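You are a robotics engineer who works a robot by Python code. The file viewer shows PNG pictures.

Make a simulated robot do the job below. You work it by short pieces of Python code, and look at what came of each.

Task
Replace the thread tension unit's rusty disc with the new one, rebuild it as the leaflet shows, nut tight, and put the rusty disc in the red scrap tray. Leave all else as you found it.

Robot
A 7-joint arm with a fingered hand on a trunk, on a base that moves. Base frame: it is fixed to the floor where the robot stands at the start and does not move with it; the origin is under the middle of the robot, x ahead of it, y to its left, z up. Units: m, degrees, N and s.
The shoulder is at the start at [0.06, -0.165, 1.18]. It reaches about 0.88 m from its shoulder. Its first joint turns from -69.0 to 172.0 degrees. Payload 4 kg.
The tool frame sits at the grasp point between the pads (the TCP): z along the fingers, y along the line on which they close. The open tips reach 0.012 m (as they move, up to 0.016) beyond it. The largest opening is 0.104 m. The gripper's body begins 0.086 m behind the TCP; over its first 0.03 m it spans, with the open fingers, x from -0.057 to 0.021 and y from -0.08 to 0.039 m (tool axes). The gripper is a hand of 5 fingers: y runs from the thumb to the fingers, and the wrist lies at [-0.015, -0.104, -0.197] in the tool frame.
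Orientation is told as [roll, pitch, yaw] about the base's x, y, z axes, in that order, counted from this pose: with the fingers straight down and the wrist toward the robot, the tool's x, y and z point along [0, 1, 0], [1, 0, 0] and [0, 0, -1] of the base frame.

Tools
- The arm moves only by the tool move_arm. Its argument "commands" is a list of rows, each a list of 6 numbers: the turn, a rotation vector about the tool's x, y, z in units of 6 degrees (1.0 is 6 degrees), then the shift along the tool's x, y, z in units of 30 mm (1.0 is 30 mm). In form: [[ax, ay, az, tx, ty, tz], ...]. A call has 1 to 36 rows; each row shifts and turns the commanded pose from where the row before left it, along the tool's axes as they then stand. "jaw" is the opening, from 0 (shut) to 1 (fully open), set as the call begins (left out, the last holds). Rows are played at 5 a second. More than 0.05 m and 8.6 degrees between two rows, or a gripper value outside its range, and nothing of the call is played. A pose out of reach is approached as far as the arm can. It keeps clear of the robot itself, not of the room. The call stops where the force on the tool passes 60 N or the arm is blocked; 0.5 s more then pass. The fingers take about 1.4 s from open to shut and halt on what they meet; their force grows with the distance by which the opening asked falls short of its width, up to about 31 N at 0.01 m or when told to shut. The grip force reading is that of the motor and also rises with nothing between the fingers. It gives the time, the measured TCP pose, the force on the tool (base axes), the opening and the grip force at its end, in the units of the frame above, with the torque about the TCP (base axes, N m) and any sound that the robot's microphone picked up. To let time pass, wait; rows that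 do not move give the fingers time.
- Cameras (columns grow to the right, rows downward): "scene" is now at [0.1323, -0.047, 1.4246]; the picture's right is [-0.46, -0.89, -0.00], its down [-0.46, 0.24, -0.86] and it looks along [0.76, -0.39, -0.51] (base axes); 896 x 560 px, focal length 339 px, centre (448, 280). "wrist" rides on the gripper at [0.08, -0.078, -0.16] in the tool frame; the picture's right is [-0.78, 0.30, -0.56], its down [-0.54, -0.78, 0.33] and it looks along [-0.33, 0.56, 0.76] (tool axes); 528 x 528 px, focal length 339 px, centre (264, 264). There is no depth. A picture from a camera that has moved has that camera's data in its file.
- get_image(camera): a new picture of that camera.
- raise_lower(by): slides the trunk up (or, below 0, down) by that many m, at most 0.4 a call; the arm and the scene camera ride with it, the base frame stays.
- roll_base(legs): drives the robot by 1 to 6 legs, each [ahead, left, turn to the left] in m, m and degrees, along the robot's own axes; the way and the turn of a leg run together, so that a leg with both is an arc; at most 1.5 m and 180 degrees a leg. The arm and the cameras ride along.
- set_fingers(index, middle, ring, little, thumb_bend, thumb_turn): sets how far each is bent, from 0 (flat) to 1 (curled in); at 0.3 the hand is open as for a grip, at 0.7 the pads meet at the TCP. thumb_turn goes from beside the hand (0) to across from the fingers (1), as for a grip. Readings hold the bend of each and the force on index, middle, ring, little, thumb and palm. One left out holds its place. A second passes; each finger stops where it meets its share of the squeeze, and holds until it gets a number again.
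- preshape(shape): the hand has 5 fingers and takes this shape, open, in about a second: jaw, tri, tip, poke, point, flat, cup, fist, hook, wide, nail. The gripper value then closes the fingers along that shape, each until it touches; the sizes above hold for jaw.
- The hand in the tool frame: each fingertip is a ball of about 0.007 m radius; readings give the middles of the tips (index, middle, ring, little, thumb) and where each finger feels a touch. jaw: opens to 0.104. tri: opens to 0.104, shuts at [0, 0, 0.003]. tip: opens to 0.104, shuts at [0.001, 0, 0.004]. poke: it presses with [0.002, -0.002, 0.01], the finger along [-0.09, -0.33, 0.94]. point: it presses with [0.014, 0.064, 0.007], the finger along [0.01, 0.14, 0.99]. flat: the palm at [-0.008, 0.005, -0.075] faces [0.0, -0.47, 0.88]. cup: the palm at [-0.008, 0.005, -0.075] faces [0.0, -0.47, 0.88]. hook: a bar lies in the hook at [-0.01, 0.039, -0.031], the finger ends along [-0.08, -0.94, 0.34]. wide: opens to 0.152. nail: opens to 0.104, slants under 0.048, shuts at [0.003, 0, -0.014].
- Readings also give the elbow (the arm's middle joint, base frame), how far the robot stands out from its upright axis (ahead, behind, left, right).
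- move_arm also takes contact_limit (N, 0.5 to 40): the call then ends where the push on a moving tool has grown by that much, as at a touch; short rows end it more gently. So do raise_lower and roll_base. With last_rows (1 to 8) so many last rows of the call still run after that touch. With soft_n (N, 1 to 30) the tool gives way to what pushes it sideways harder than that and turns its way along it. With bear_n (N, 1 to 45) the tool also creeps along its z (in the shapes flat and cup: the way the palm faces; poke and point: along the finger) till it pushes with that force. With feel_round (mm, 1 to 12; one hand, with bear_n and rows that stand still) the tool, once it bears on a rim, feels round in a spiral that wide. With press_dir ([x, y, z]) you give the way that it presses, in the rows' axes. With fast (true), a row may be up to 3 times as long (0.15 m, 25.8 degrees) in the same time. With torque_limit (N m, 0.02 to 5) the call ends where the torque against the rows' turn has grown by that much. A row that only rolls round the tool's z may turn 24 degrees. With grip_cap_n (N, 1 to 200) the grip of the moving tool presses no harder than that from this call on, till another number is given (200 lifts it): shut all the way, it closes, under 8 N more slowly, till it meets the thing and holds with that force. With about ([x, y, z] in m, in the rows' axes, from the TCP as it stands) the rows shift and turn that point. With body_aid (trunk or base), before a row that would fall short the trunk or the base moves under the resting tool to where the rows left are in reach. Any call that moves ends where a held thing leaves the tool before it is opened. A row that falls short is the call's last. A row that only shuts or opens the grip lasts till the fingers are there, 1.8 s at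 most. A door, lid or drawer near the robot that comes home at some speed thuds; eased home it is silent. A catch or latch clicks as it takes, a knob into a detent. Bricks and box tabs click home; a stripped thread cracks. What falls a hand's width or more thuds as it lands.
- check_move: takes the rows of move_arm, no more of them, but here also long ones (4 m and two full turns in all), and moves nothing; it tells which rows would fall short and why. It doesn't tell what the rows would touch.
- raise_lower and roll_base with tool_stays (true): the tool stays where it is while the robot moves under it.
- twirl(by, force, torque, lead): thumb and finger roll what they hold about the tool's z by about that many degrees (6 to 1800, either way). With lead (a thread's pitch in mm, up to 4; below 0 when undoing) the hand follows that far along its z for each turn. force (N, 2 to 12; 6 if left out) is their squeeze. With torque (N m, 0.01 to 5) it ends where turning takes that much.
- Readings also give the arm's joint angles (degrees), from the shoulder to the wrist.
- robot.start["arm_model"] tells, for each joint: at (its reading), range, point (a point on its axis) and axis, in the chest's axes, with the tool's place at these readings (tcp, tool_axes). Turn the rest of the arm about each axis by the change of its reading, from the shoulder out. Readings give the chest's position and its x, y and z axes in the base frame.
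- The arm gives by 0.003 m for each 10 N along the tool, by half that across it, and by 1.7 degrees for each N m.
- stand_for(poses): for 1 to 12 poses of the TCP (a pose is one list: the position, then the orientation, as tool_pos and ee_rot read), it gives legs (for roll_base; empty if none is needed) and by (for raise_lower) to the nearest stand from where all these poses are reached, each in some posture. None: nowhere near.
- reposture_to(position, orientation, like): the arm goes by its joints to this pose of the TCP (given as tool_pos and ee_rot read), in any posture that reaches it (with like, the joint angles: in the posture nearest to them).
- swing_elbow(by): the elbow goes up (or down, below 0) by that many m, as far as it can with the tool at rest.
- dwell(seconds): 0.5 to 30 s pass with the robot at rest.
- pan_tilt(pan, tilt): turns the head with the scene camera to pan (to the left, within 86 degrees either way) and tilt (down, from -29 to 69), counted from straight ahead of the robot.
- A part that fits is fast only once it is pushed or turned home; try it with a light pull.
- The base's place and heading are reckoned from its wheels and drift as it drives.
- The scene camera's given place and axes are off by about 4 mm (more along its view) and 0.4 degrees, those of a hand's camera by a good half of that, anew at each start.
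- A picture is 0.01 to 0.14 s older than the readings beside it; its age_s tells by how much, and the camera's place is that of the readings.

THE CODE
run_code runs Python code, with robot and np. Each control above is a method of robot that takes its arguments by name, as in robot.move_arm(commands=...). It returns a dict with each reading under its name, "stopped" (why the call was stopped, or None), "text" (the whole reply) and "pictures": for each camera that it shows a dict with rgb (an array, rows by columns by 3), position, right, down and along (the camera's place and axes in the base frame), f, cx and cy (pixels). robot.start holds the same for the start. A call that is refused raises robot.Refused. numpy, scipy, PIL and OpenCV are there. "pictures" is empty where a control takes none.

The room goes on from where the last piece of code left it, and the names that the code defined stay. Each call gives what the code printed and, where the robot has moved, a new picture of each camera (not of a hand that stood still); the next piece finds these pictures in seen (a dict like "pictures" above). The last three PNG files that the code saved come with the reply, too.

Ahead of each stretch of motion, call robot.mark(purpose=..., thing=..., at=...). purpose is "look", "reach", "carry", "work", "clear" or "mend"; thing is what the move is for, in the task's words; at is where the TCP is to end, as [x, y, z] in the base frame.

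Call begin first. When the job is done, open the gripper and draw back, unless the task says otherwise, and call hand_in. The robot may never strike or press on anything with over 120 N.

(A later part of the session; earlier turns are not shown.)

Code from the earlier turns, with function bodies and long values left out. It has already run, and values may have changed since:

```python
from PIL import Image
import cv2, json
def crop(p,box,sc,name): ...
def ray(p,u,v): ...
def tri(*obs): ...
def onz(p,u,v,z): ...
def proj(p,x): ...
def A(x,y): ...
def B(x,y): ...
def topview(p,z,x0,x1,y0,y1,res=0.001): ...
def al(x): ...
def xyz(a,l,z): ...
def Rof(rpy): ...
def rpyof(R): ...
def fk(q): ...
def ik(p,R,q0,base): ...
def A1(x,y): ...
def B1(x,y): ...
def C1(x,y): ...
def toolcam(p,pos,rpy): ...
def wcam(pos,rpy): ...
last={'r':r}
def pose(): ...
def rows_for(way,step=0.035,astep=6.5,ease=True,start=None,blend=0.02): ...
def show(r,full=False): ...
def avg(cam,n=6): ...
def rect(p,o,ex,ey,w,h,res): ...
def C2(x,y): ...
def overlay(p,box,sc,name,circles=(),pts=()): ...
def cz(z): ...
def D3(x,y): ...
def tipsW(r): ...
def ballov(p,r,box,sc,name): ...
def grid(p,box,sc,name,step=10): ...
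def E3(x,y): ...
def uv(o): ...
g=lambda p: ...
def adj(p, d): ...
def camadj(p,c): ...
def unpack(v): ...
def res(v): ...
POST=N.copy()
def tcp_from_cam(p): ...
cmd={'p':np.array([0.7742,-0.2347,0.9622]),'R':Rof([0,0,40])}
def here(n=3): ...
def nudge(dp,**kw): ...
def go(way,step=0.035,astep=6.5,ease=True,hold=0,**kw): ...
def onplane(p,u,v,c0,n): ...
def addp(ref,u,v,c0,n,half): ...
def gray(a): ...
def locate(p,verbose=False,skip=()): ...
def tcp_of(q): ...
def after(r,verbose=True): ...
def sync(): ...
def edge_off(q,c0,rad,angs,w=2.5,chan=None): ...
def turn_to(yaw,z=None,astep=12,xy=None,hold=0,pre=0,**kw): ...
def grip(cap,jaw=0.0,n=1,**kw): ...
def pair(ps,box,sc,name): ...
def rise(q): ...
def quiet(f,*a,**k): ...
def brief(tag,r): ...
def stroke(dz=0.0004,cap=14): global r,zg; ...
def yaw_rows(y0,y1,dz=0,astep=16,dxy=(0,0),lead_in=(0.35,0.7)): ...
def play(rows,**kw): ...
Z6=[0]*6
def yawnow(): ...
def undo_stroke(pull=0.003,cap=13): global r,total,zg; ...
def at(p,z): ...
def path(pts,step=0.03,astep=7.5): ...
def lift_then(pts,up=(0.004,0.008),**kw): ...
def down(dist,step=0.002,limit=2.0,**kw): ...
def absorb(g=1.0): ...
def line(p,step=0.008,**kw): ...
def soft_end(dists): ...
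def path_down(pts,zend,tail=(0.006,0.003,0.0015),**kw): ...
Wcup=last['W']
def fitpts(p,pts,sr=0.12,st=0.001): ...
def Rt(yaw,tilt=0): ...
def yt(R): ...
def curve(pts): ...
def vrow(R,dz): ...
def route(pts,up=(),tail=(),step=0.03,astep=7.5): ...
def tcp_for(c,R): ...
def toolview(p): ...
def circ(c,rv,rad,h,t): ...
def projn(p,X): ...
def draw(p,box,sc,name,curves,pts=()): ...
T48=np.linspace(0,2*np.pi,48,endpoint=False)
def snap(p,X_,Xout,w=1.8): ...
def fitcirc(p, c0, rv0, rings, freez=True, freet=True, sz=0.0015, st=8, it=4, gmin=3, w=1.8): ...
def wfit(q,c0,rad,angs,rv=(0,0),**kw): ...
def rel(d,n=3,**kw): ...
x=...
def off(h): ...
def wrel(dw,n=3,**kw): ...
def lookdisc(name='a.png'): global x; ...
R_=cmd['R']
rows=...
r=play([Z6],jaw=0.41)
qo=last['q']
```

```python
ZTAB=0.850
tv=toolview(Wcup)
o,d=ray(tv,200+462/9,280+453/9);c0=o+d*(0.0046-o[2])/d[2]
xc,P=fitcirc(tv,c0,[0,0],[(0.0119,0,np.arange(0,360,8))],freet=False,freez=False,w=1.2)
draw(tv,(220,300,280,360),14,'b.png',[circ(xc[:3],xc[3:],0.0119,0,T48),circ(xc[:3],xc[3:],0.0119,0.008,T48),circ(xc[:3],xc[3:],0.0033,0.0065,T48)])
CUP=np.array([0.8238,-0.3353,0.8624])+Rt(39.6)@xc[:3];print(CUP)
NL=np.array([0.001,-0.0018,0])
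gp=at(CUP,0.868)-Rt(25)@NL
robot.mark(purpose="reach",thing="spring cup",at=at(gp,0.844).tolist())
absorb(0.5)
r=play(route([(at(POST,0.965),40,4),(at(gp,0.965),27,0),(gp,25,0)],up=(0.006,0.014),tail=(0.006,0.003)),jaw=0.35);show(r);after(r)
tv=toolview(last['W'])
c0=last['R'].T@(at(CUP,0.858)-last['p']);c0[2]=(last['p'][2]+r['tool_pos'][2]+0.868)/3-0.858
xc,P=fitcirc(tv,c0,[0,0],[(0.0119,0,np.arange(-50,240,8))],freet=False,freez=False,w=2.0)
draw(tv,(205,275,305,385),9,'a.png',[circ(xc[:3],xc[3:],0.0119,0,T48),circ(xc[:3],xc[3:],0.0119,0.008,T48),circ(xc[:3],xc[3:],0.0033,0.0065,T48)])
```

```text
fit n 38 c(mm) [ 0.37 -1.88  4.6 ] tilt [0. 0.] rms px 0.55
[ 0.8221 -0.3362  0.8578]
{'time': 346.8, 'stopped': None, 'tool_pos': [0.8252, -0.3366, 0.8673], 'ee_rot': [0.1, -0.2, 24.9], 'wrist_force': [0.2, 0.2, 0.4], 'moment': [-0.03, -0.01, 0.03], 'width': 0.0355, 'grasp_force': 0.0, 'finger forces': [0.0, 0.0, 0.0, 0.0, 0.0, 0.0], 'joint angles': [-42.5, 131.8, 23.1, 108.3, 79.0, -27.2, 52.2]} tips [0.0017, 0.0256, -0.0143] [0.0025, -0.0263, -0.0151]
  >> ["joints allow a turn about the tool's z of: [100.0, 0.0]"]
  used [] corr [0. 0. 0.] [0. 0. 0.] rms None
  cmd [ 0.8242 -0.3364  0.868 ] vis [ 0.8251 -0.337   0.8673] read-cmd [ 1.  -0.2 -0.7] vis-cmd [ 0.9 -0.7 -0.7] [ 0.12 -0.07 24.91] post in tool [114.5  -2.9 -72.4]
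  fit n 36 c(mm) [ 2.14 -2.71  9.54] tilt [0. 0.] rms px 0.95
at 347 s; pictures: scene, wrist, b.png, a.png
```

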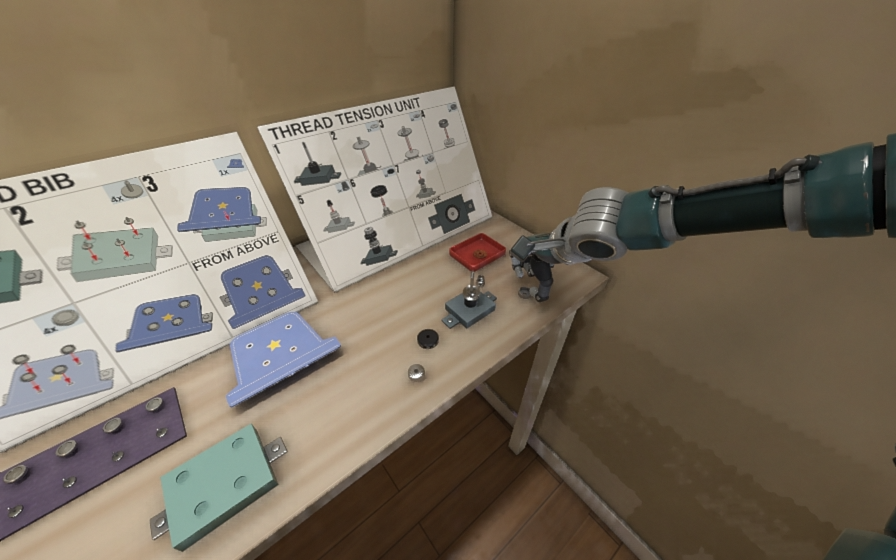

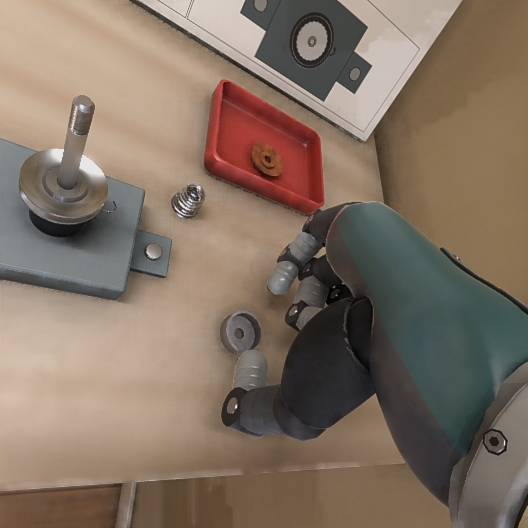

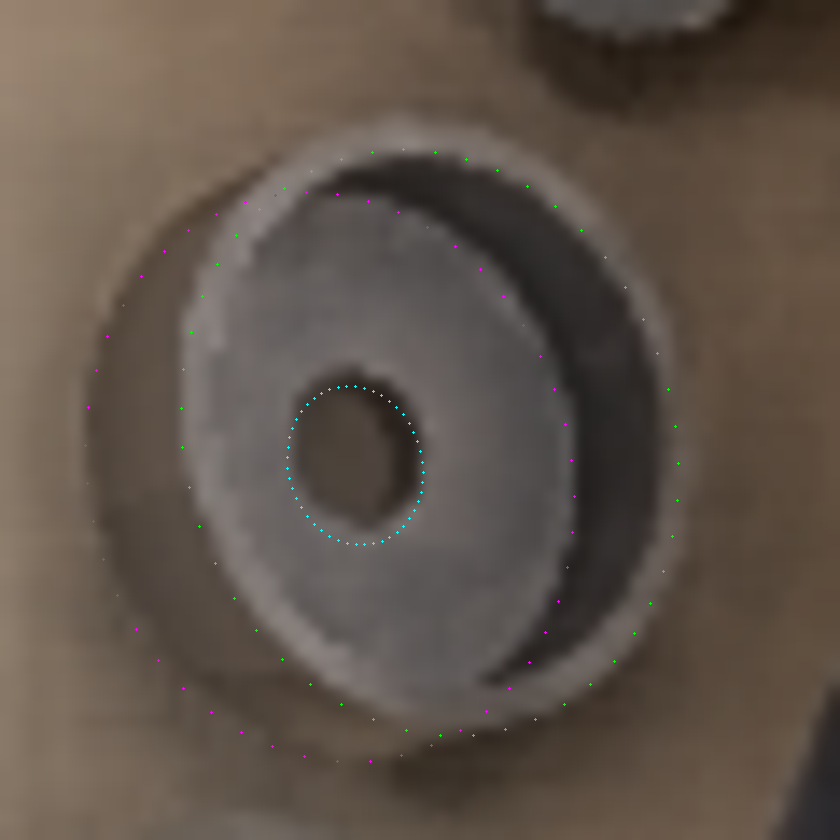

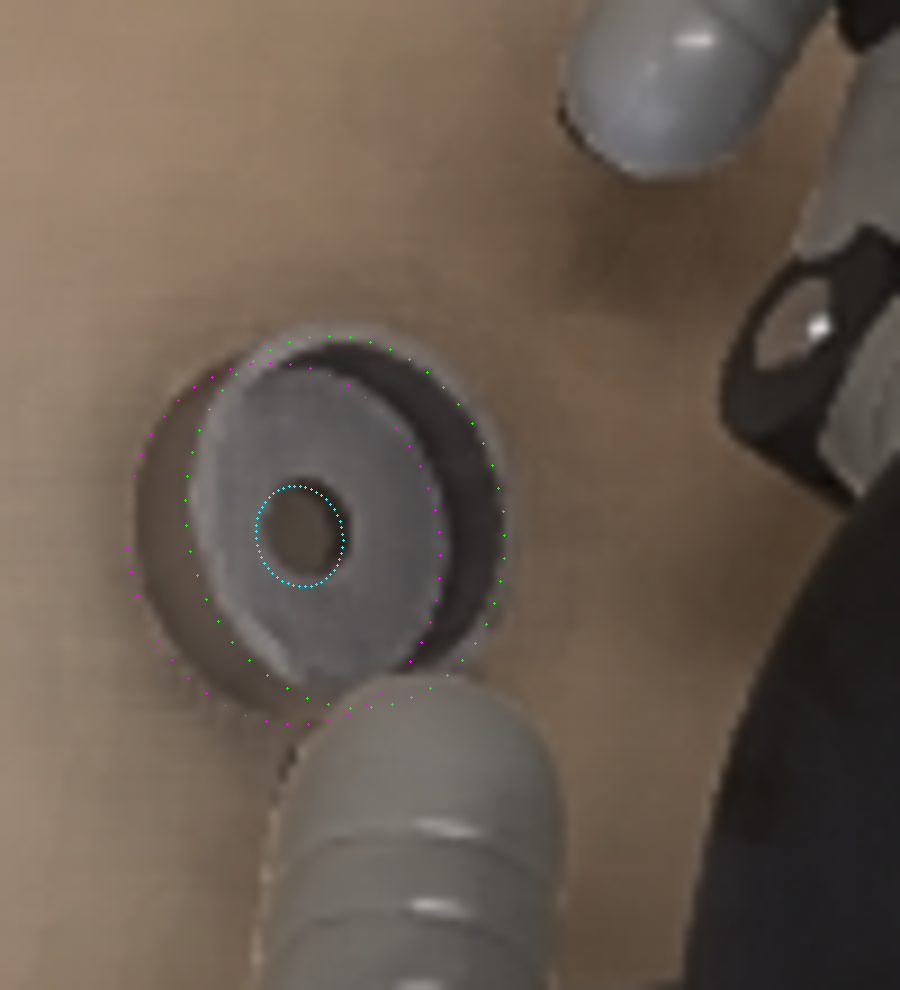

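```python
rows=[[0,0,0,0.0005/0.03,-0.0004/0.03,0.005/0.03]]+[[0,0,0,0.0002/0.03,0,0.005/0.03]]*2+[[0,0,0,0,0,0.0025/0.03]]*5
r=play(rows,contact_limit=1.8);show(r);after(r)
if r['stopped']: cmd['p'][2]=(last['p'][2]+r['tool_pos'][2])/2
Wp0=last['W']
if 0.8425<cmd['p'][2]<0.8465:
    robot.mark(purpose="carry",thing="spring cup (pick up)",at=at(cmd['p'],0.856).tolist())
    r=play([Z6]*7,jaw=0.0,grip_cap_n=4,bear_n=2);show(r);after(r)
Wp1=last['W'];pair([Wp0,Wp1],(215,270,315,380),8,'a.png')
```

```text
{'time': 349.1, 'stopped': "stopped in row 8: the force on the tool changed by as much as was asked; the commanded pose now lies on the row's line, as far along as the tool got", 'tool_pos': [0.8245, -0.3358, 0.844], 'ee_rot': [0.1, -0.2, 24.9], 'wrist_force': [0.3, 0.0, 0.6], 'moment': [0.01, 0.01, 0.0], 'width': 0.0359, 'grasp_force': 0.1, 'finger forces': [0.0, 0.0, 0.0, 0.0, 0.1, 0.1], 'joint angles': [-46.4, 131.6, 23.9, 108.3, 71.9, -26.1, 58.0]} tips [0.0024, 0.0262, -0.0133] [0.0013, -0.0262, -0.0156]
  >> ["joints allow a turn about the tool's z of: [90.0, 0.0]", "stopped in row 8: the force on the tool changed by as much as was asked; the commanded pose now lies on the row's line, as far along as the tool got"]
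  used [] corr [0. 0. 0.] [0. 0. 0.] rms None
  cmd [ 0.8234 -0.3357  0.8405] vis [ 0.8241 -0.3356  0.8445] read-cmd [ 1.1 -0.1  3.5] vis-cmd [0.6 0.1 4. ] [ 0.14 -0.13 24.85] post in tool [112.9  -2.5 -95.2]
{'time': 352.0, 'stopped': None, 'tool_pos': [0.8241, -0.3353, 0.8433], 'ee_rot': [0.1, -0.2, 24.9], 'wrist_force': [0.6, -0.2, 1.7], 'moment': [0.03, -0.01, 0.01], 'width': 0.019, 'grasp_force': 3.9, 'finger forces': [6.3, 0.1, 0.2, 0.0, 4.1, 0.0], 'joint angles': [-46.6, 131.6, 24.0, 108.2, 71.6, -26.0, 58.3]} tips [0.0033, 0.0154, -0.0142] [0.0018, -0.0182, -0.0153]
  >> ['mean force: [-0.03, -0.27, 1.91]', 'touch: [[0.0032, 0.012, -0.0129], -, -, -, [0.0, -0.0127, -0.0149]]', "joints allow a turn about the tool's z of: [90.0, 0.0]"]
  used [] corr [0. 0. 0.] [0. 0. 0.] rms None
  cmd [ 0.8234 -0.3357  0.8442] vis [ 0.8243 -0.3359  0.8444] read-cmd [ 0.7  0.4 -0.9] vis-cmd [ 0.8 -0.2  0.2] [ 0.09 -0.17 24.93] post in tool [113.1  -2.4 -95.4]
at 352 s; pictures: scene, wrist, a.png
```

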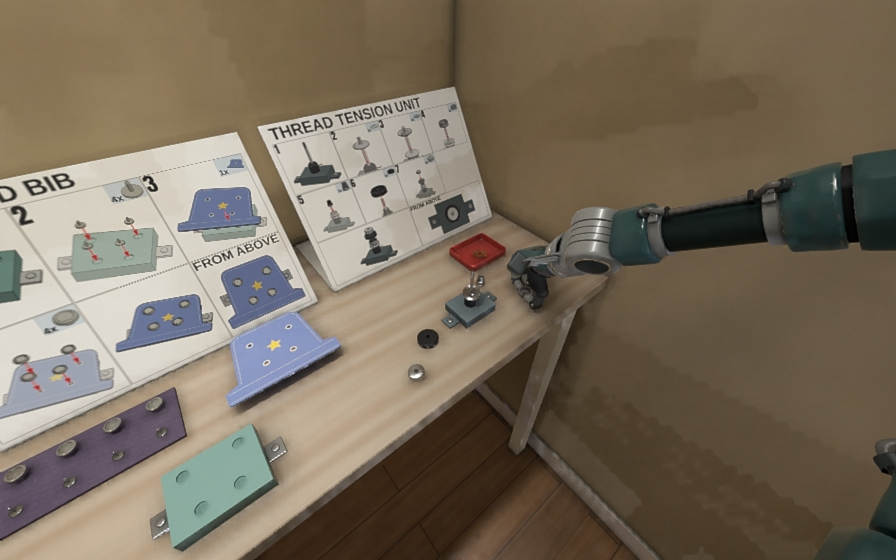

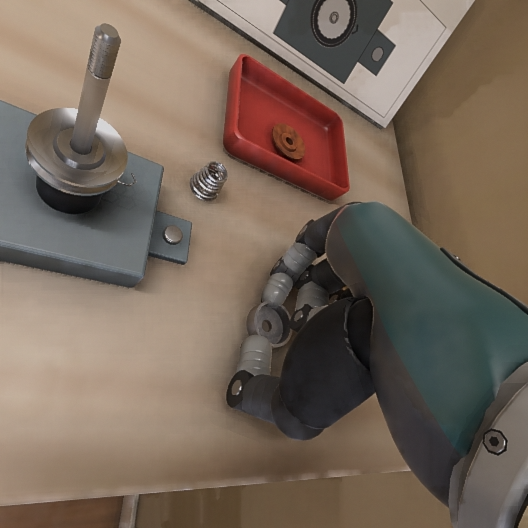

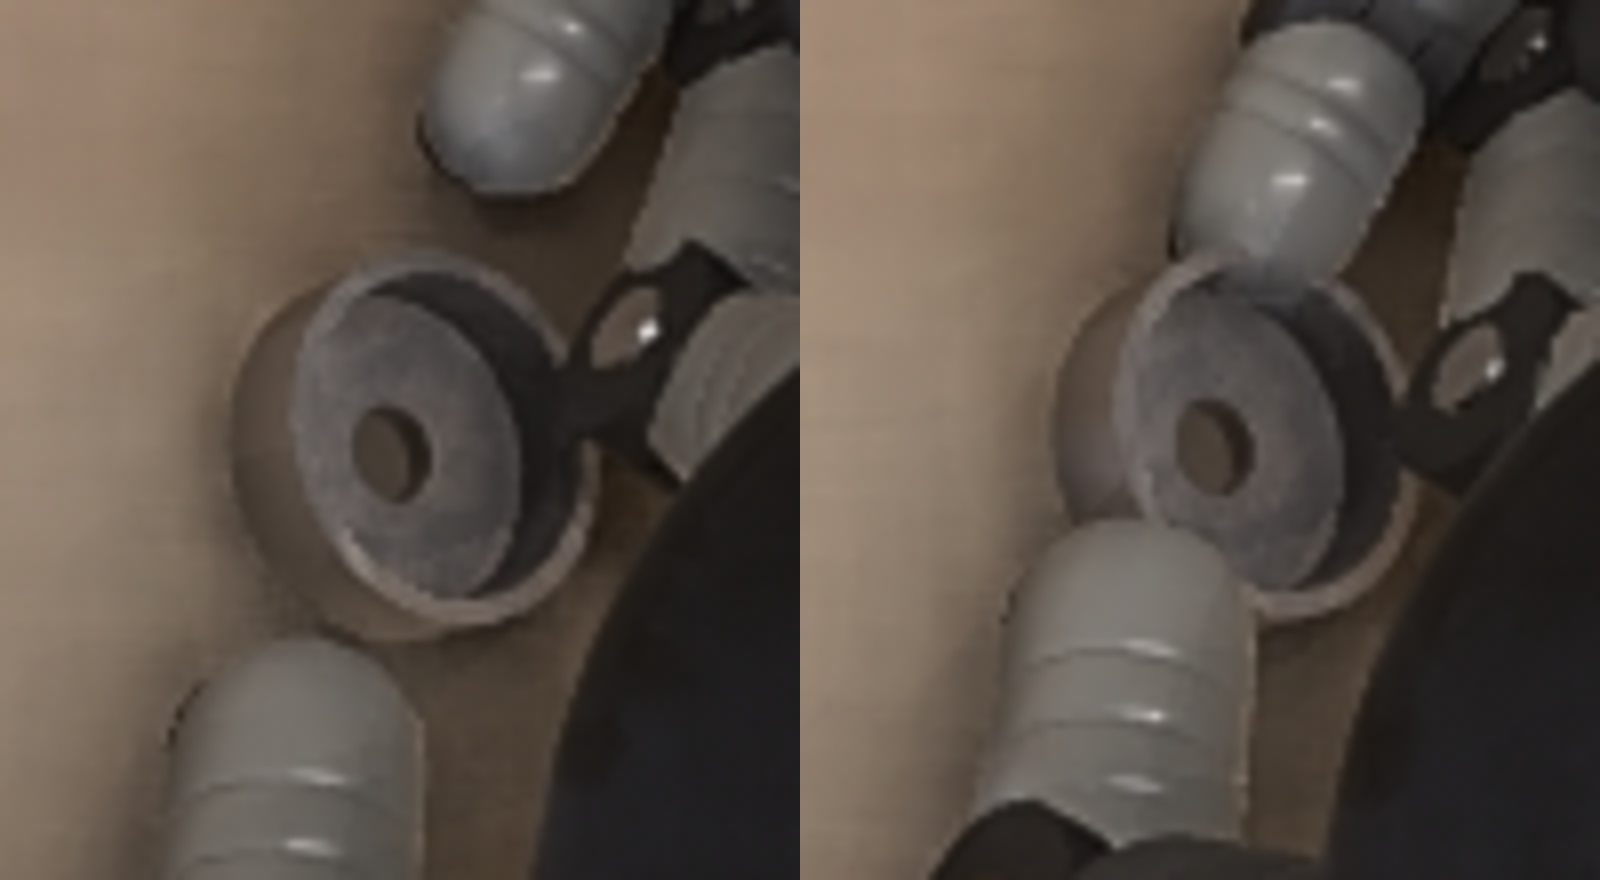

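```python
cmd['p'][2]=0.8437;R_=cmd['R']
r=play([vrow(R_,0.002),vrow(R_,0.004)]);show(r);after(r);Wp2=last['W']
def cupfit(Wx,c0,rv=(0,0),name=None):
    tv=toolview(Wx)
    xx,P=fitcirc(tv,c0,rv,[(0.0105,0,np.arange(125,200,8)),(0.0105,0.0064,np.arange(125,230,8)),(0.0033,0.0064,np.arange(0,360,20)),(0.0119,0.008,np.arange(-40,30,8))],sz=0.0007,w=1.3,gmin=2)
    im=draw(tv,(235,290,305,360),11,name,[circ(xx[:3],xx[3:],0.0119,0,T48),circ(xx[:3],xx[3:],0.0119,0.008,T48),circ(xx[:3],xx[3:],0.0033,0.0064,T48)],P)
    return xx,im
x1,i1=cupfit(Wp1,[-0.0005,-0.0005,-0.014]);x2,i2=cupfit(Wp2,x1[:3])
Image.fromarray(np.hstack([i1,i2])).save('a.png')
```

```text
{'time': 352.9, 'stopped': None, 'tool_pos': [0.8249, -0.3358, 0.8468], 'ee_rot': [0.1, -0.2, 24.9], 'wrist_force': [0.0, -1.0, 0.4], 'moment': [-0.02, -0.03, 0.0], 'width': 0.0186, 'grasp_force': 4.3, 'finger forces': [3.8, 0.0, 0.1, 0.0, 3.6, 0.0], 'joint angles': [-45.8, 131.7, 23.7, 108.3, 73.1, -26.1, 57.1]} tips [0.0033, 0.0154, -0.0142] [0.0018, -0.0182, -0.0153]
  >> ['touch: [[0.0013, 0.0112, -0.0138], -, -, -, [0.0002, -0.0127, -0.0149]]', "joints allow a turn about the tool's z of: [90.0, 0.0]"]
  used [] corr [0. 0. 0.] [0. 0. 0.] rms None
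  cmd [ 0.8234 -0.3357  0.8497] vis [ 0.8252 -0.3366  0.8467] read-cmd [ 1.5 -0.1 -2.9] vis-cmd [ 1.8 -0.9 -3. ] [ 0.06 -0.13 24.95] post in tool [114.2  -3.  -93.1]
  fit n 47 c(mm) [  0.22  -1.52 -17.2 ] tilt [ 1.2 -1.9] rms px 0.26
  fit n 50 c(mm) [  1.41  -2.81 -19.53] tilt [2.  0.3] rms px 0.33
at 353 s; pictures: scene, wrist, a.png
```

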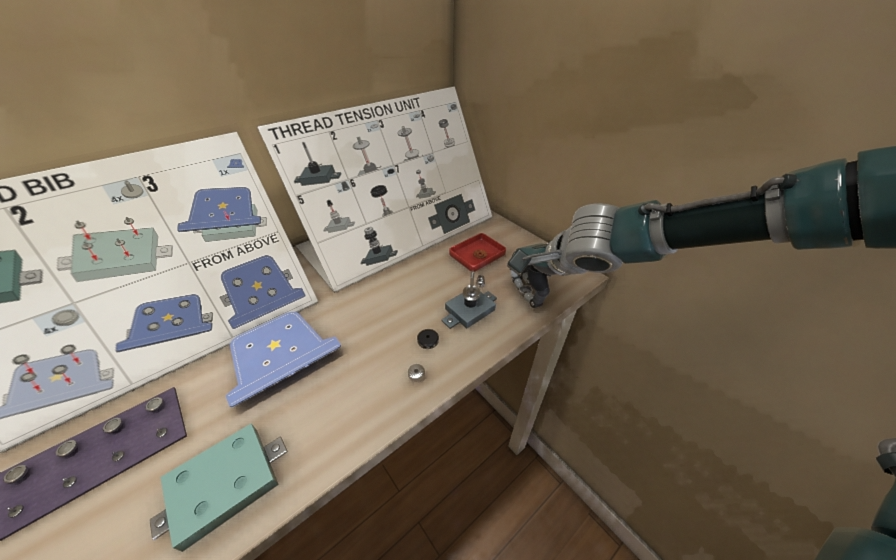

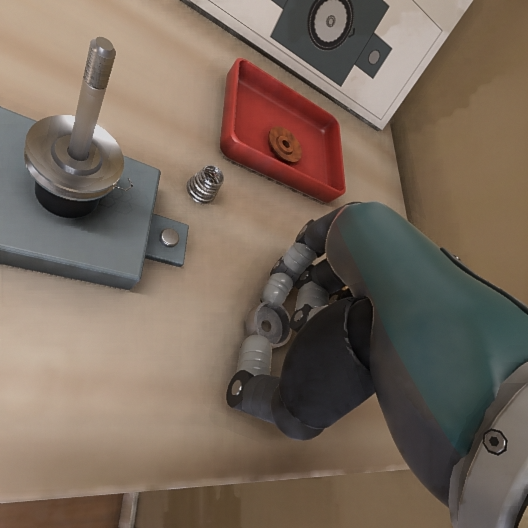

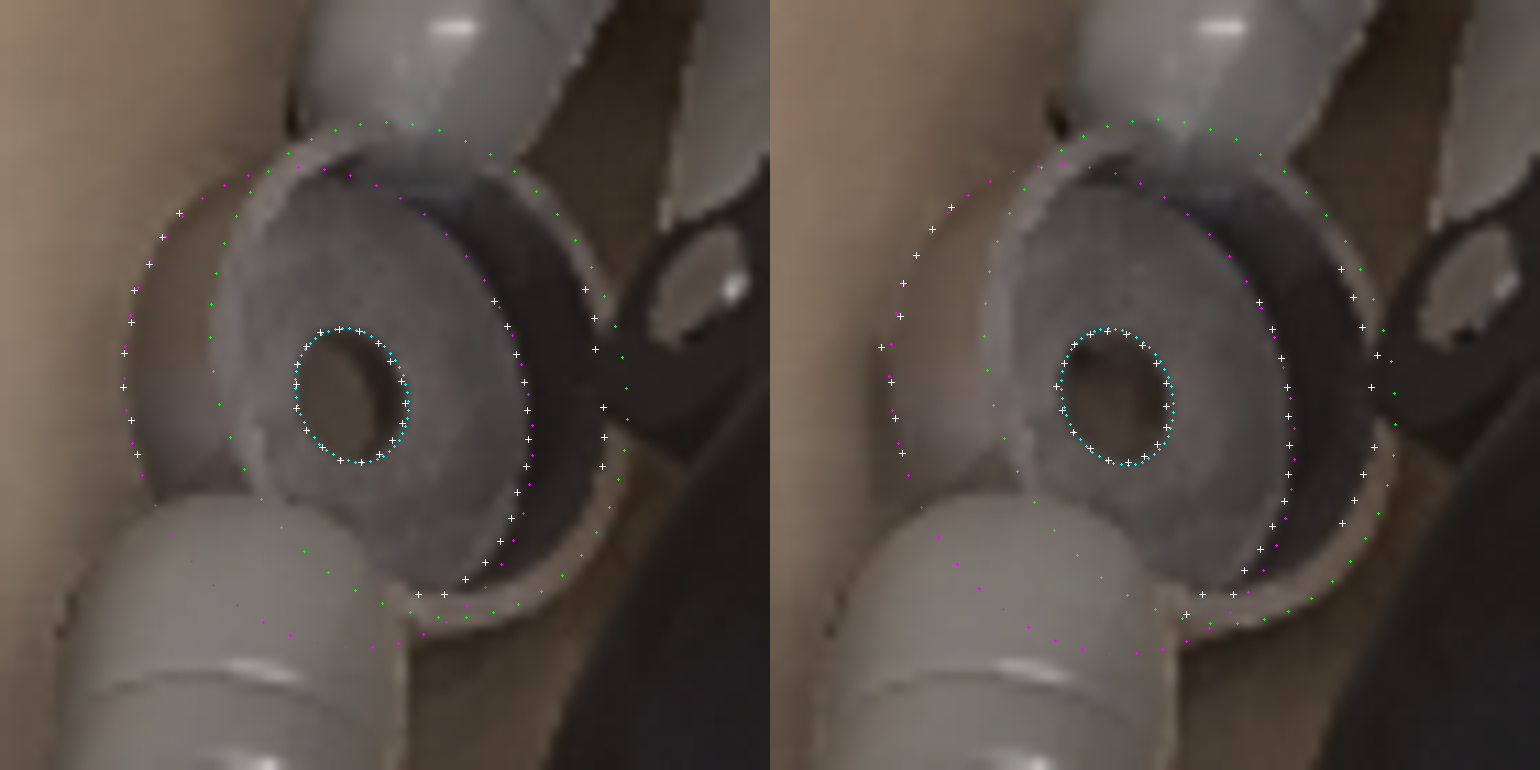

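```python
r=show(robot.dwell(seconds=2.0));Wp3=avg('wrist',4)
def shift(Wa,Wb,box):
    a=gray(Wa['rgb'])[box[1]:box[3],box[0]:box[2]];b=gray(Wb['rgb'])[box[1]:box[3],box[0]:box[2]]
    M=np.eye(2,3,dtype='f4');cc,M=cv2.findTransformECC(a,b,M,cv2.MOTION_TRANSLATION,(3,100,1e-6),None,1);return M[:,2],round(cc,3)
print(shift(Wp1,Wp2,(258,315,290,338)),shift(Wp2,Wp3,(258,315,290,338)))
pair([Wp2,Wp3],(235,290,305,360),11,'a.png')
```

```text
{'time': 354.9, 'stopped': None, 'tool_pos': [0.825, -0.3359, 0.847], 'ee_rot': [0.1, -0.2, 24.9], 'wrist_force': [-0.4, -0.1, 0.2], 'moment': [-0.01, 0.01, -0.02], 'width': 0.0182, 'grasp_force': 4.7, 'finger forces': [4.7, 0.1, 0.0, 0.0, 4.5, 0.0], 'joint angles': [-45.8, 131.7, 23.7, 108.2, 73.1, -26.1, 57.1]} tips [0.0033, 0.0154, -0.0142] [0.0018, -0.0182, -0.0153]
  >> ['mean force: [-0.01, 0.0, 0.01]', 'touch: [[0.0011, 0.0104, -0.0138], -, -, -, [-0.0005, -0.0134, -0.0156]]']
(array([-0.5397,  0.0778], dtype=float32), 0.965) (array([0.1965, 0.3904], dtype=float32), 0.929)
at 355 s; pictures: scene, wrist, a.png
```

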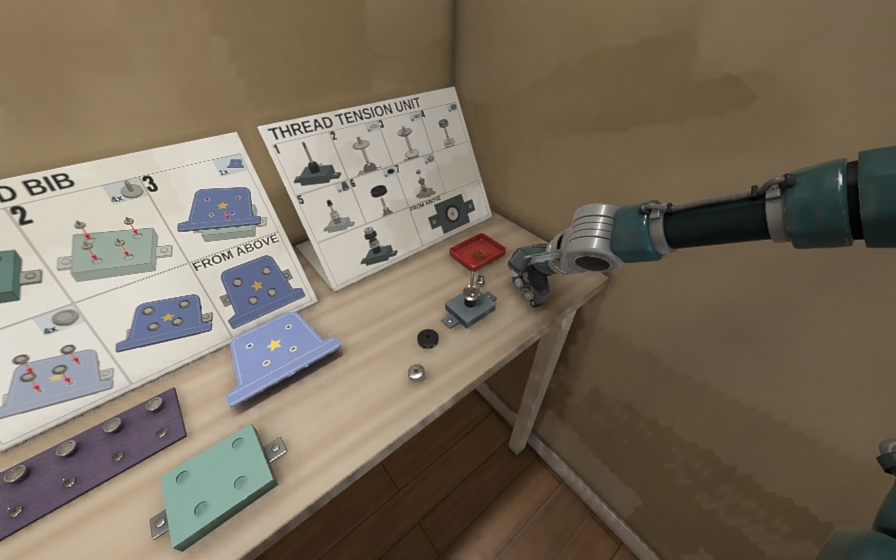

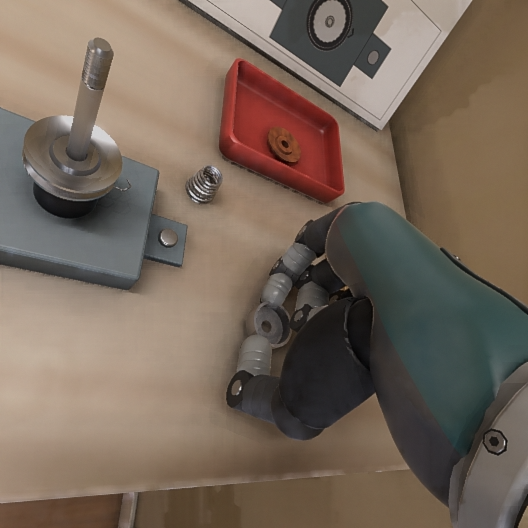

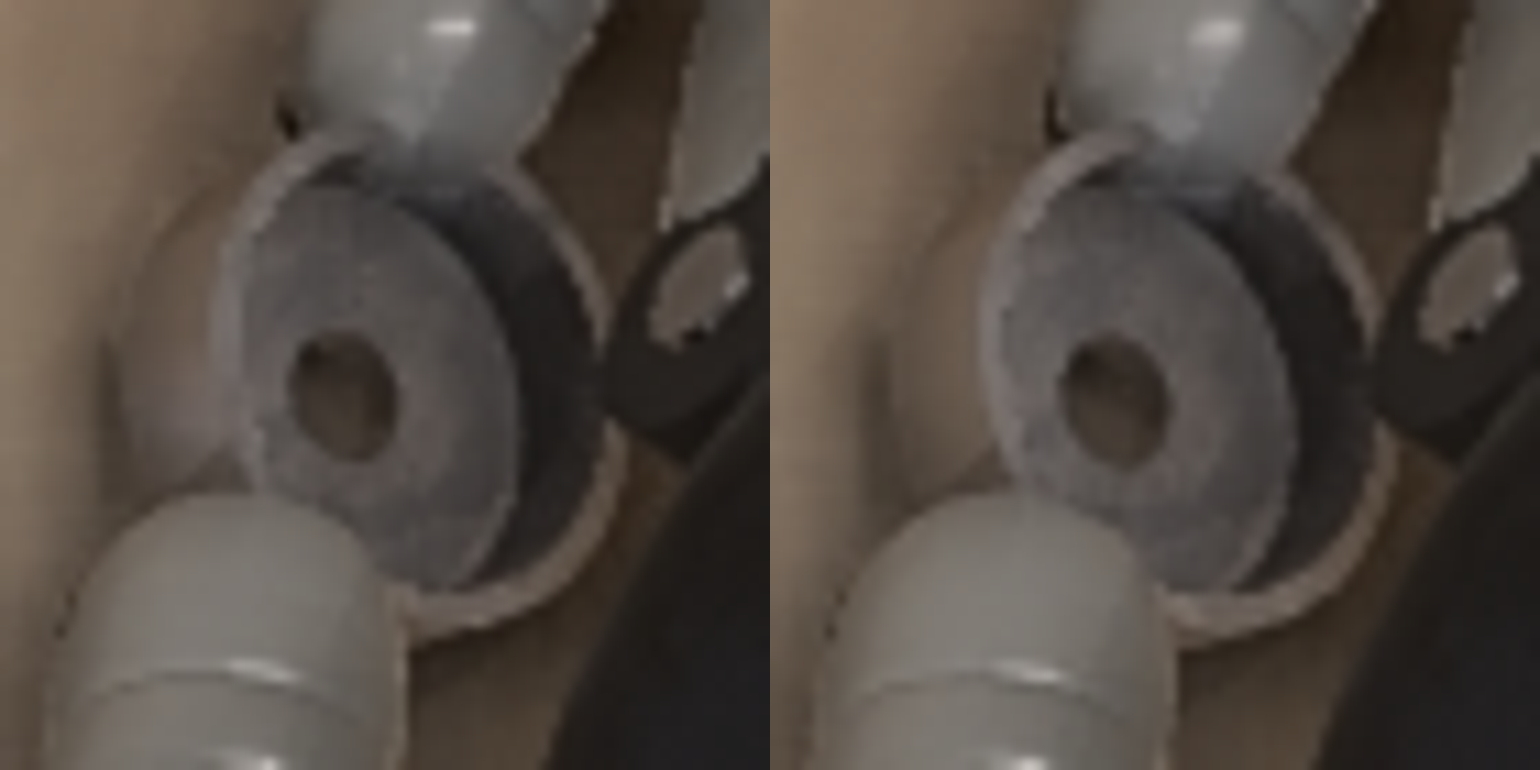

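```python
def holefit(Wx,c0,rad=0.0033,**kw):
    xx,P=fitcirc(toolview(Wx),c0,[0,0],[(rad,0,np.arange(0,360,15))],freez=False,freet=False,w=1.3,gmin=2,**kw);return xx[:3]
tv=toolview(Wp3);o,d=ray(tv,266.4,326.5);H=holefit(Wp3,o+d*(-0.0073-o[2])/d[2])
cmd['p']=np.array([0.8246,-0.3360,0.8472])
hv=at(POST,0.9399+0.0015+0.006)-Rt(40)@H;print(hv)
robot.mark(purpose="carry",thing="spring cup (onto the post)",at=at(hv,0.906).tolist())
r=play(route([(at(cmd['p'],0.955),28,0),(at(hv,0.972),40,0),(hv,40,0)],up=(0.005,),tail=(0.004,0.002),step=0.024));show(r);after(r)
def lookcup(name='a.png'):
    global H
    H=holefit(last['W'],H);tv=toolview(last['W']);pt=last['R'].T@(POST-last['p'])
    draw(tv,(230,290,305,360),13,name,[circ(H,[0,0],0.0033,0,T48),circ(H,[0,0],0.0121,-0.0066,T48),circ(H,[0,0],0.0121,0.0015,T48),circ(pt,[0,0],0.0021,0,T48)])
lookcup();e=off(H)
```

```text
fit n 24 c(mm) [-1.68 -0.38 -7.3 ] tilt [-0. -0.] rms px 0.13
[ 0.7734 -0.233   0.9401]
{'time': 358.2, 'stopped': None, 'tool_pos': [0.7721, -0.2329, 0.9415], 'ee_rot': [-0.3, -0.4, 40.3], 'wrist_force': [-0.4, 0.4, 0.2], 'moment': [0.0, 0.0, -0.04], 'width': 0.0182, 'grasp_force': 4.3, 'finger forces': [4.7, 0.1, 0.1, 0.1, 4.3, 0.0], 'joint angles': [-41.9, 135.7, 39.3, 112.8, 91.9, -35.3, 39.2]} tips [0.0028, 0.0155, -0.014] [0.0018, -0.0182, -0.0153]
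  >> ['touch: [[0.001, 0.0109, -0.0131], -, -, -, [-0.0006, -0.0121, -0.0152]]', "joints allow a turn about the tool's z of: [80.0, -100.0]"]
  used [0, 1, 2, 3, 4, 5, 6, 7, 8, 9, 10, 11, 12, 13, 14, 15, 16, 18] corr [ 0.33  0.29 -0.01] [ 0.6 -0.2  1. ] rms 0.089692030157979
  cmd [ 0.7734 -0.233   0.9401] vis [ 0.7728 -0.2325  0.9402] read-cmd [-1.3  0.1  1.4] vis-cmd [-0.7  0.5  0.1] [ 0.16 -0.31 40.21] post in tool [-2.5 -0.2  0.2]
  fit n 20 c(mm) [-1.69 -0.22 -7.3 ] tilt [0. 0.] rms px 0.45
  hole - post tip (mm) [-0.57  0.59  7.55]
at 358 s; pictures: scene, wrist, a.png
```

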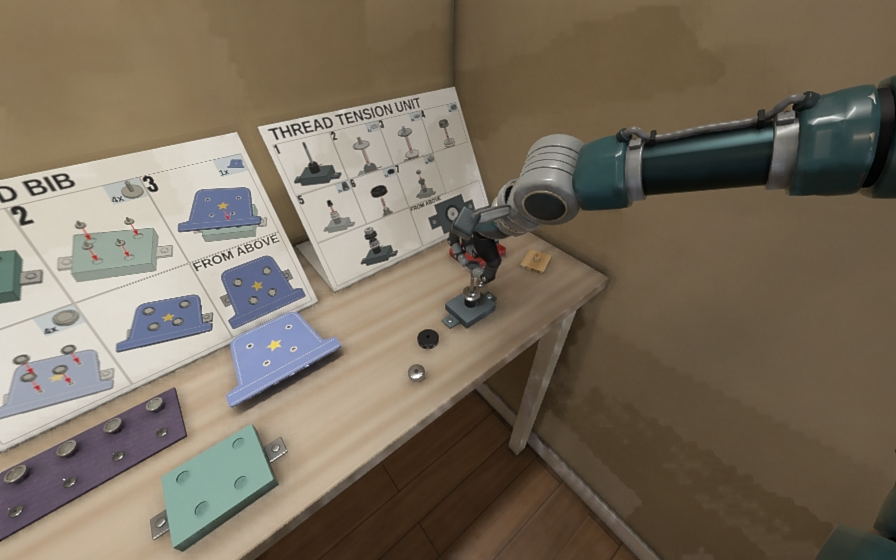

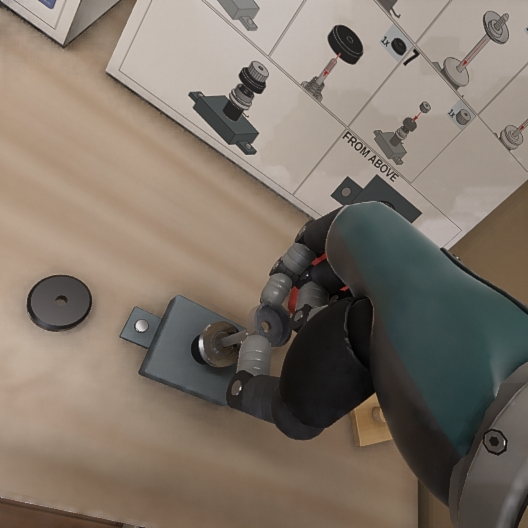

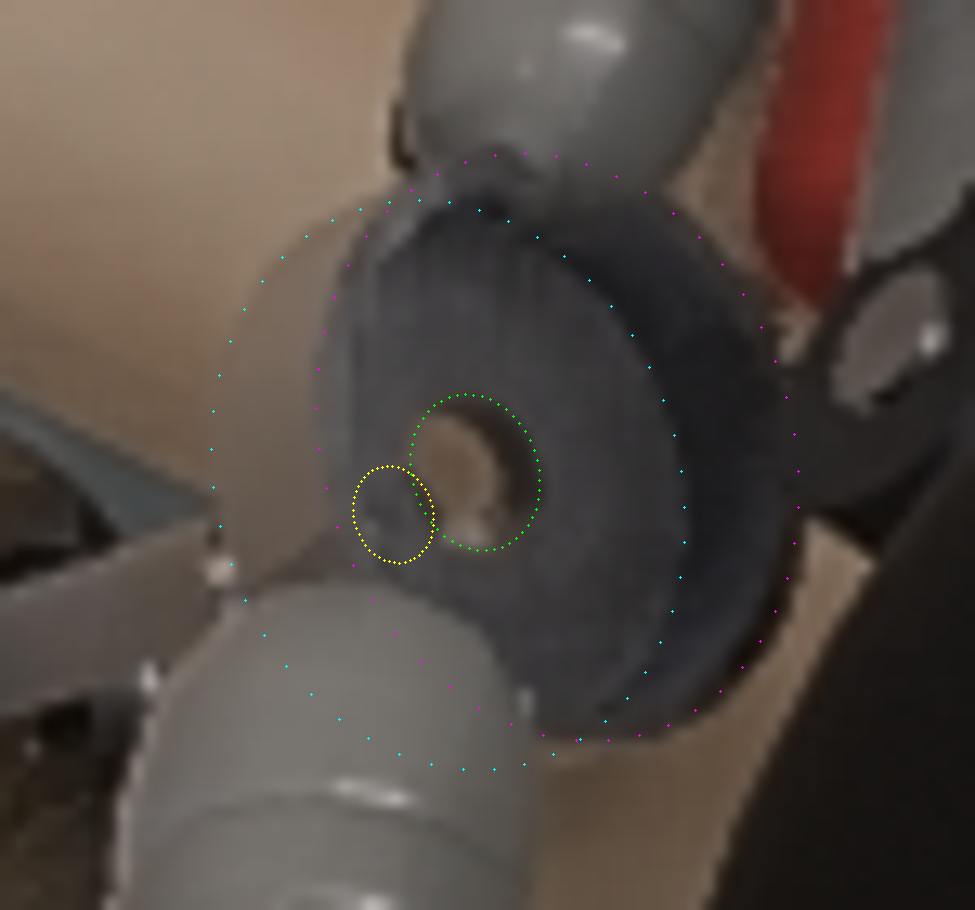

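```python
r=wrel([-e[0]*0.9,-e[1]*0.7,-(e[2]-0.0028)],3,contact_limit=1.5)
lookcup();e=off(H)
```

```text
{'time': 359.2, 'stopped': None, 'tool_pos': [0.7723, -0.2322, 0.9355], 'ee_rot': [-0.3, -0.3, 40.2], 'wrist_force': [-0.1, 0.2, 0.3], 'moment': [-0.02, 0.0, 0.01], 'width': 0.0182, 'grasp_force': 4.3, 'finger forces': [4.7, 0.1, 0.0, 0.1, 4.3, 0.0], 'joint angles': [-42.2, 135.8, 38.9, 113.1, 90.8, -34.8, 40.2]} tips [0.0028, 0.0155, -0.014] [0.0018, -0.0182, -0.0153]
  >> ['touch: [[0.0003, 0.0111, -0.0135], -, -, -, [0.0, -0.0129, -0.0142]]', "joints allow a turn about the tool's z of: [80.0, -100.0]"]
  used [0, 1, 2, 3, 4, 5, 6, 7, 8, 9, 10, 11, 12, 13, 14, 15, 16, 18] corr [0.03 0.08 0.11] [-0.7  0.9  0. ] rms 0.06366103213192491
  cmd [ 0.7739 -0.2334  0.9354] vis [ 0.7724 -0.2323  0.9352] read-cmd [-1.6  1.2  0.1] vis-cmd [-1.6  1.1 -0.1] [-0.23 -0.31 40.25] post in tool [-2.9  0.  -4.7]
  fit n 21 c(mm) [-1.88 -0.41 -7.3 ] tilt [-0.  0.] rms px 0.3
  hole - post tip (mm) [-1.02  0.51  2.62]
at 359 s; pictures: scene, wrist, a.png
```

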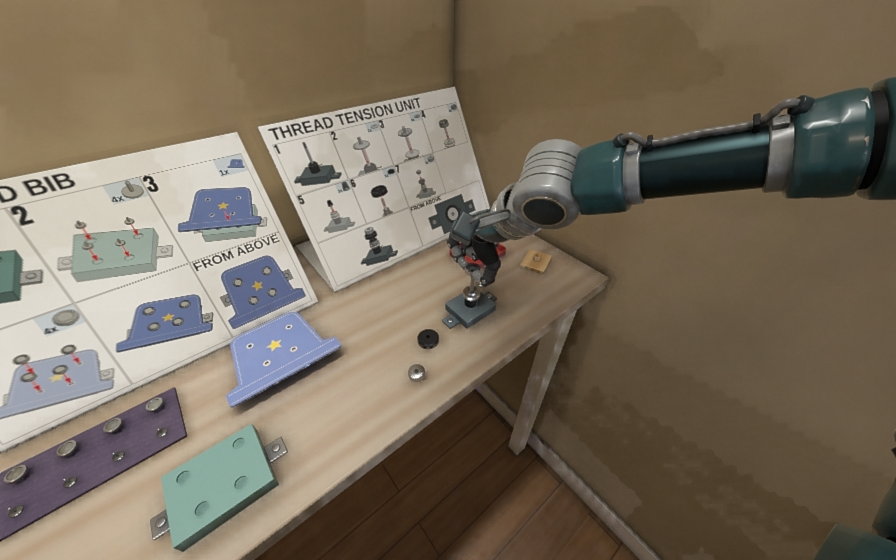

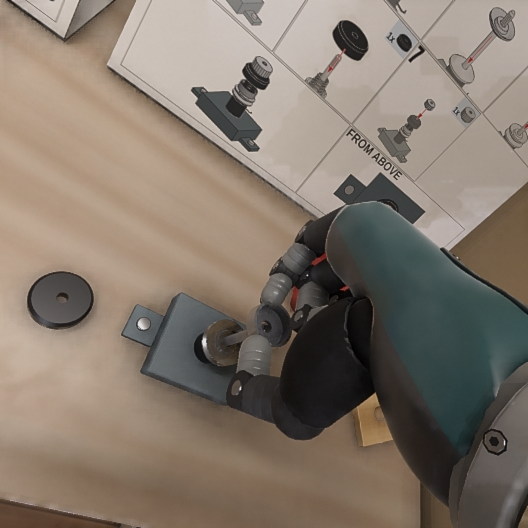

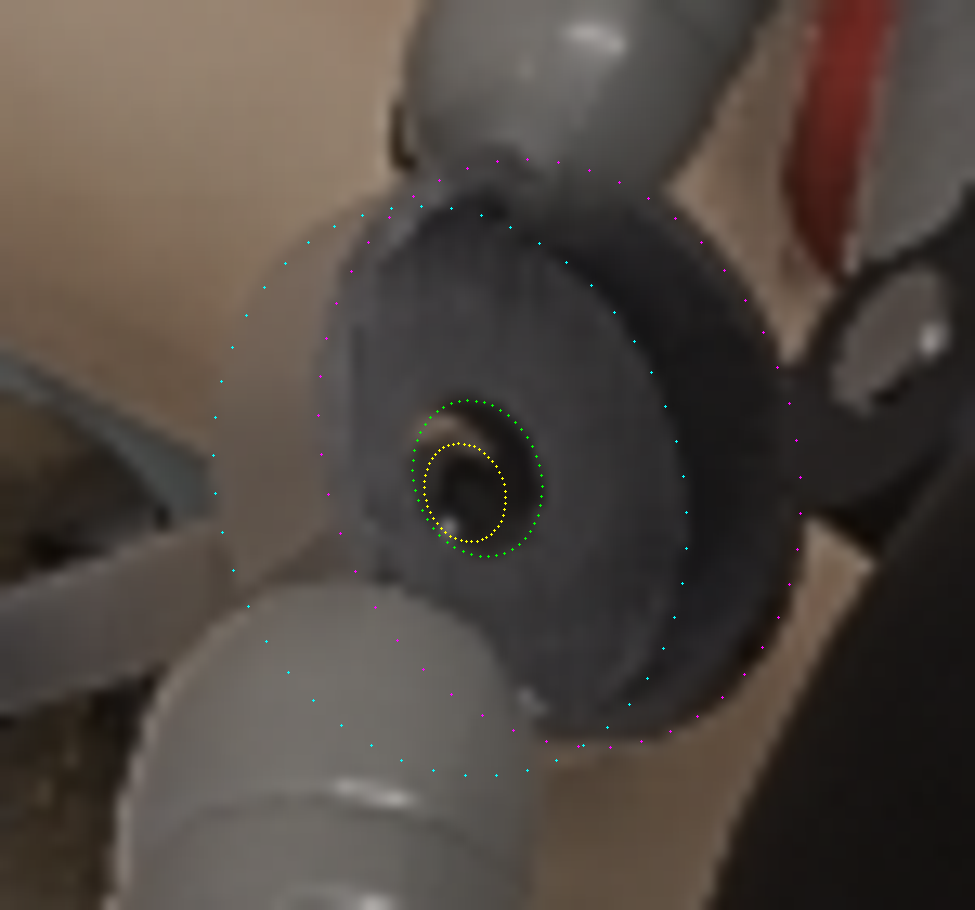

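```python
r=wrel([0.0010,-0.0007,0],1)
lookcup();e=off(H)
```

```text
{'time': 359.9, 'stopped': None, 'tool_pos': [0.7734, -0.2334, 0.9351], 'ee_rot': [-0.3, -0.3, 40.2], 'wrist_force': [0.0, 0.0, -0.4], 'moment': [0.01, 0.01, -0.01], 'width': 0.0182, 'grasp_force': 3.5, 'finger forces': [4.8, 0.2, 0.0, 0.0, 4.2, 0.1], 'joint angles': [-42.3, 135.7, 38.8, 112.9, 91.0, -34.7, 39.9]} tips [0.0028, 0.0155, -0.014] [0.0018, -0.0182, -0.0153]
  >> ['touch: [[0.0012, 0.0112, -0.0136], -, -, -, [0.0, -0.0123, -0.0144]]', "joints allow a turn about the tool's z of: [80.0, -100.0]"]
  used [0, 1, 2, 3, 4, 5, 6, 7, 8, 9, 10, 11, 12, 13, 14, 15, 16, 18] corr [0.03 0.01 0.09] [0.8 0.2 0. ] rms 0.04287361257642586
  cmd [ 0.7749 -0.2341  0.9354] vis [ 0.7734 -0.2336  0.9349] read-cmd [-1.5  0.7 -0.3] vis-cmd [-1.6  0.6 -0.4] [-0.23 -0.29 40.22] post in tool [-1.3  0.1 -5. ]
  fit n 24 c(mm) [-1.75 -0.3  -7.3 ] tilt [0. 0.] rms px 0.32
  hole - post tip (mm) [-0.01 -0.57  2.31]
at 360 s; pictures: scene, wrist, a.png
```

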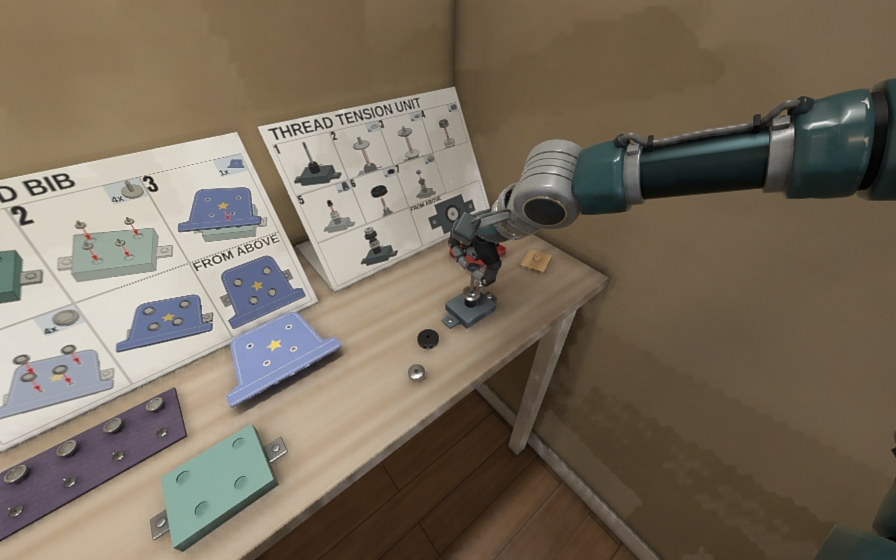

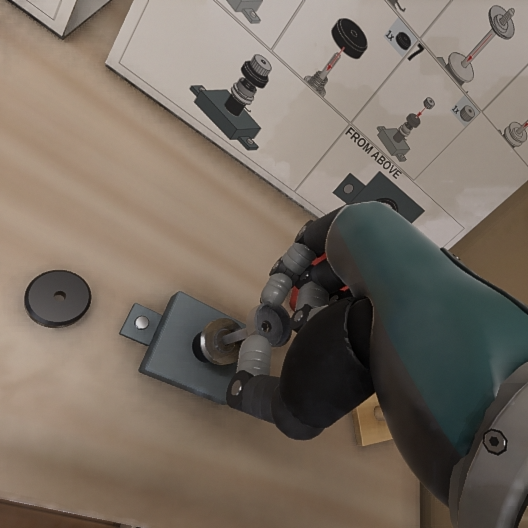

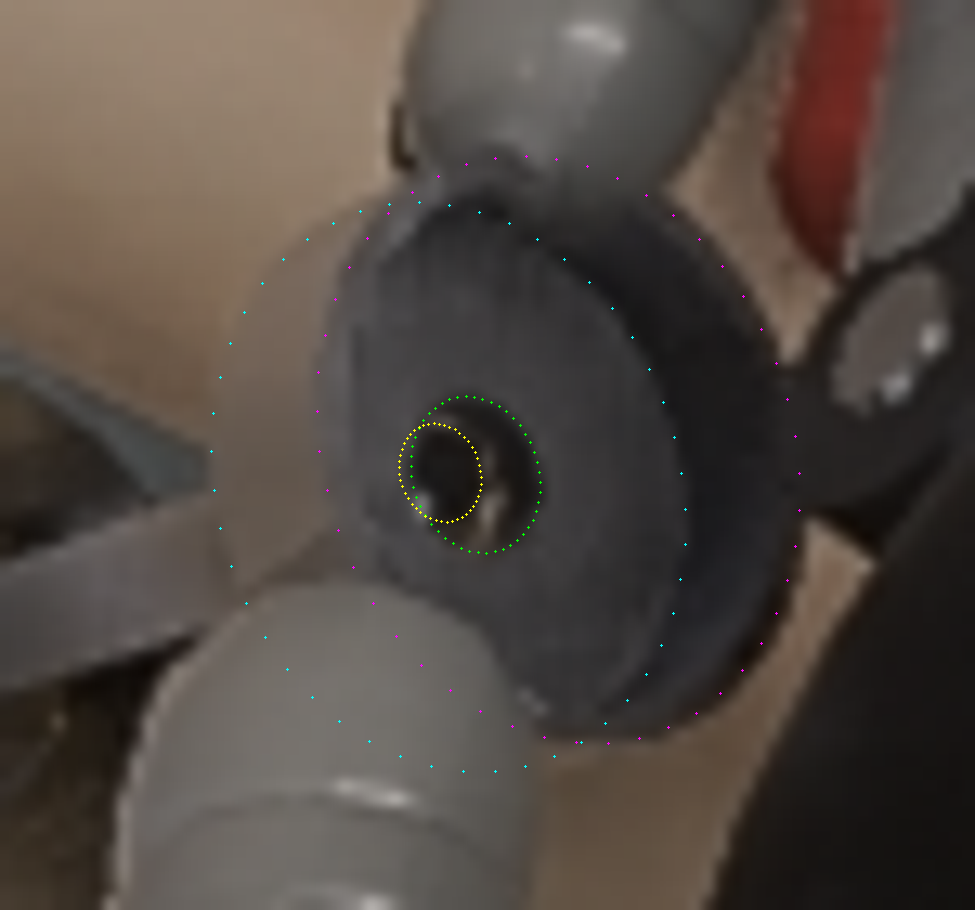

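```python
R_=cmd['R']
r=play([vrow(R_,-0.0015)]*3+[vrow(R_,-0.002)]*2,contact_limit=1.5);show(r);after(r)
Wq=last['W'];lookcup('a.png')
sh,cc=shift(Wp3,Wq,(276,322,288,340));print(sh,cc)
if not r['stopped'] and abs(r['wrist_force'][2])<1.2 and np.abs(sh).max()<1.5:
    r=play([vrow(R_,-0.004),vrow(R_,-0.005),vrow(R_,-0.005),vrow(R_,-0.003),vrow(R_,-0.0015)],contact_limit=1.8);show(r);after(r)
    if r['stopped']: cmd['p'][2]=(last['p'][2]+r['tool_pos'][2])/2
    crop(last['W'],(200,275,320,385),8,'b.png')
```

```text
{'time': 361.3, 'stopped': None, 'tool_pos': [0.7743, -0.2336, 0.9277], 'ee_rot': [-0.3, -0.3, 40.2], 'wrist_force': [-0.6, 0.4, 0.0], 'moment': [-0.01, 0.01, 0.01], 'width': 0.0182, 'grasp_force': 4.1, 'finger forces': [4.7, 0.0, 0.0, 0.0, 4.3, 0.0], 'joint angles': [-43.1, 136.0, 38.3, 113.0, 89.4, -33.8, 41.1]} tips [0.0028, 0.0155, -0.014] [0.0018, -0.0182, -0.0153]
  >> ['touch: [[0.0013, 0.0108, -0.0136], -, -, -, [-0.0003, -0.0128, -0.0147]]', "joints allow a turn about the tool's z of: [70.0, -100.0]"]
  used [0, 1, 2, 3, 4, 5, 6, 7, 8, 9, 10, 11, 12, 13, 14, 15, 16, 18] corr [0.02 0.03 0.08] [ 0.2 -0.3  0.1] rms 0.052513568371618205
  cmd [ 0.7749 -0.2341  0.9269] vis [ 0.7739 -0.2335  0.9274] read-cmd [-0.6  0.5  0.8] vis-cmd [-1.1  0.7  0.6] [-0.24 -0.26 40.22] post in tool [ -1.1  -0.4 -12.5]
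  fit n 17 c(mm) [-2.15 -0.19 -7.3 ] tilt [-0. -0.] rms px 0.42
[ 0.7023 -0.311 ] 0.905
{'time': 362.6, 'stopped': None, 'tool_pos': [0.7763, -0.234, 0.9086], 'ee_rot': [-0.3, -0.4, 40.1], 'wrist_force': [0.8, -1.1, 1.1], 'moment': [-0.01, 0.02, -0.03], 'width': 0.0182, 'grasp_force': 4.1, 'finger forces': [4.7, 1.0, 0.0, 0.1, 4.4, 0.1], 'joint angles': [-44.8, 136.4, 37.3, 113.3, 85.6, -31.9, 44.1]} tips [0.0028, 0.0155, -0.014] [0.0026, -0.0175, -0.0147]
  >> ['touch: [[0.0014, 0.0103, -0.0126], [-0.0042, -0.0006, -0.0318], -, -, [0.0003, -0.0138, -0.0156]]', "joints allow a turn about the tool's z of: [70.0, -100.0]"]
  used [0, 1, 2, 3, 4, 5, 6, 7, 9, 10, 11, 12, 13, 14, 16, 18] corr [0.09 0.   0.1 ] [0.6 0.4 0.9] rms 0.037911201297358366
  cmd [ 0.7749 -0.2341  0.9084] vis [ 0.7746 -0.2329  0.9099] read-cmd [1.4 0.1 0.2] vis-cmd [-0.4  1.2  1.6] [-0.23 -0.36 40.26] post in tool [ -1.2  -1.1 -30. ]
at 363 s; pictures: scene, wrist, a.png, b.png
```

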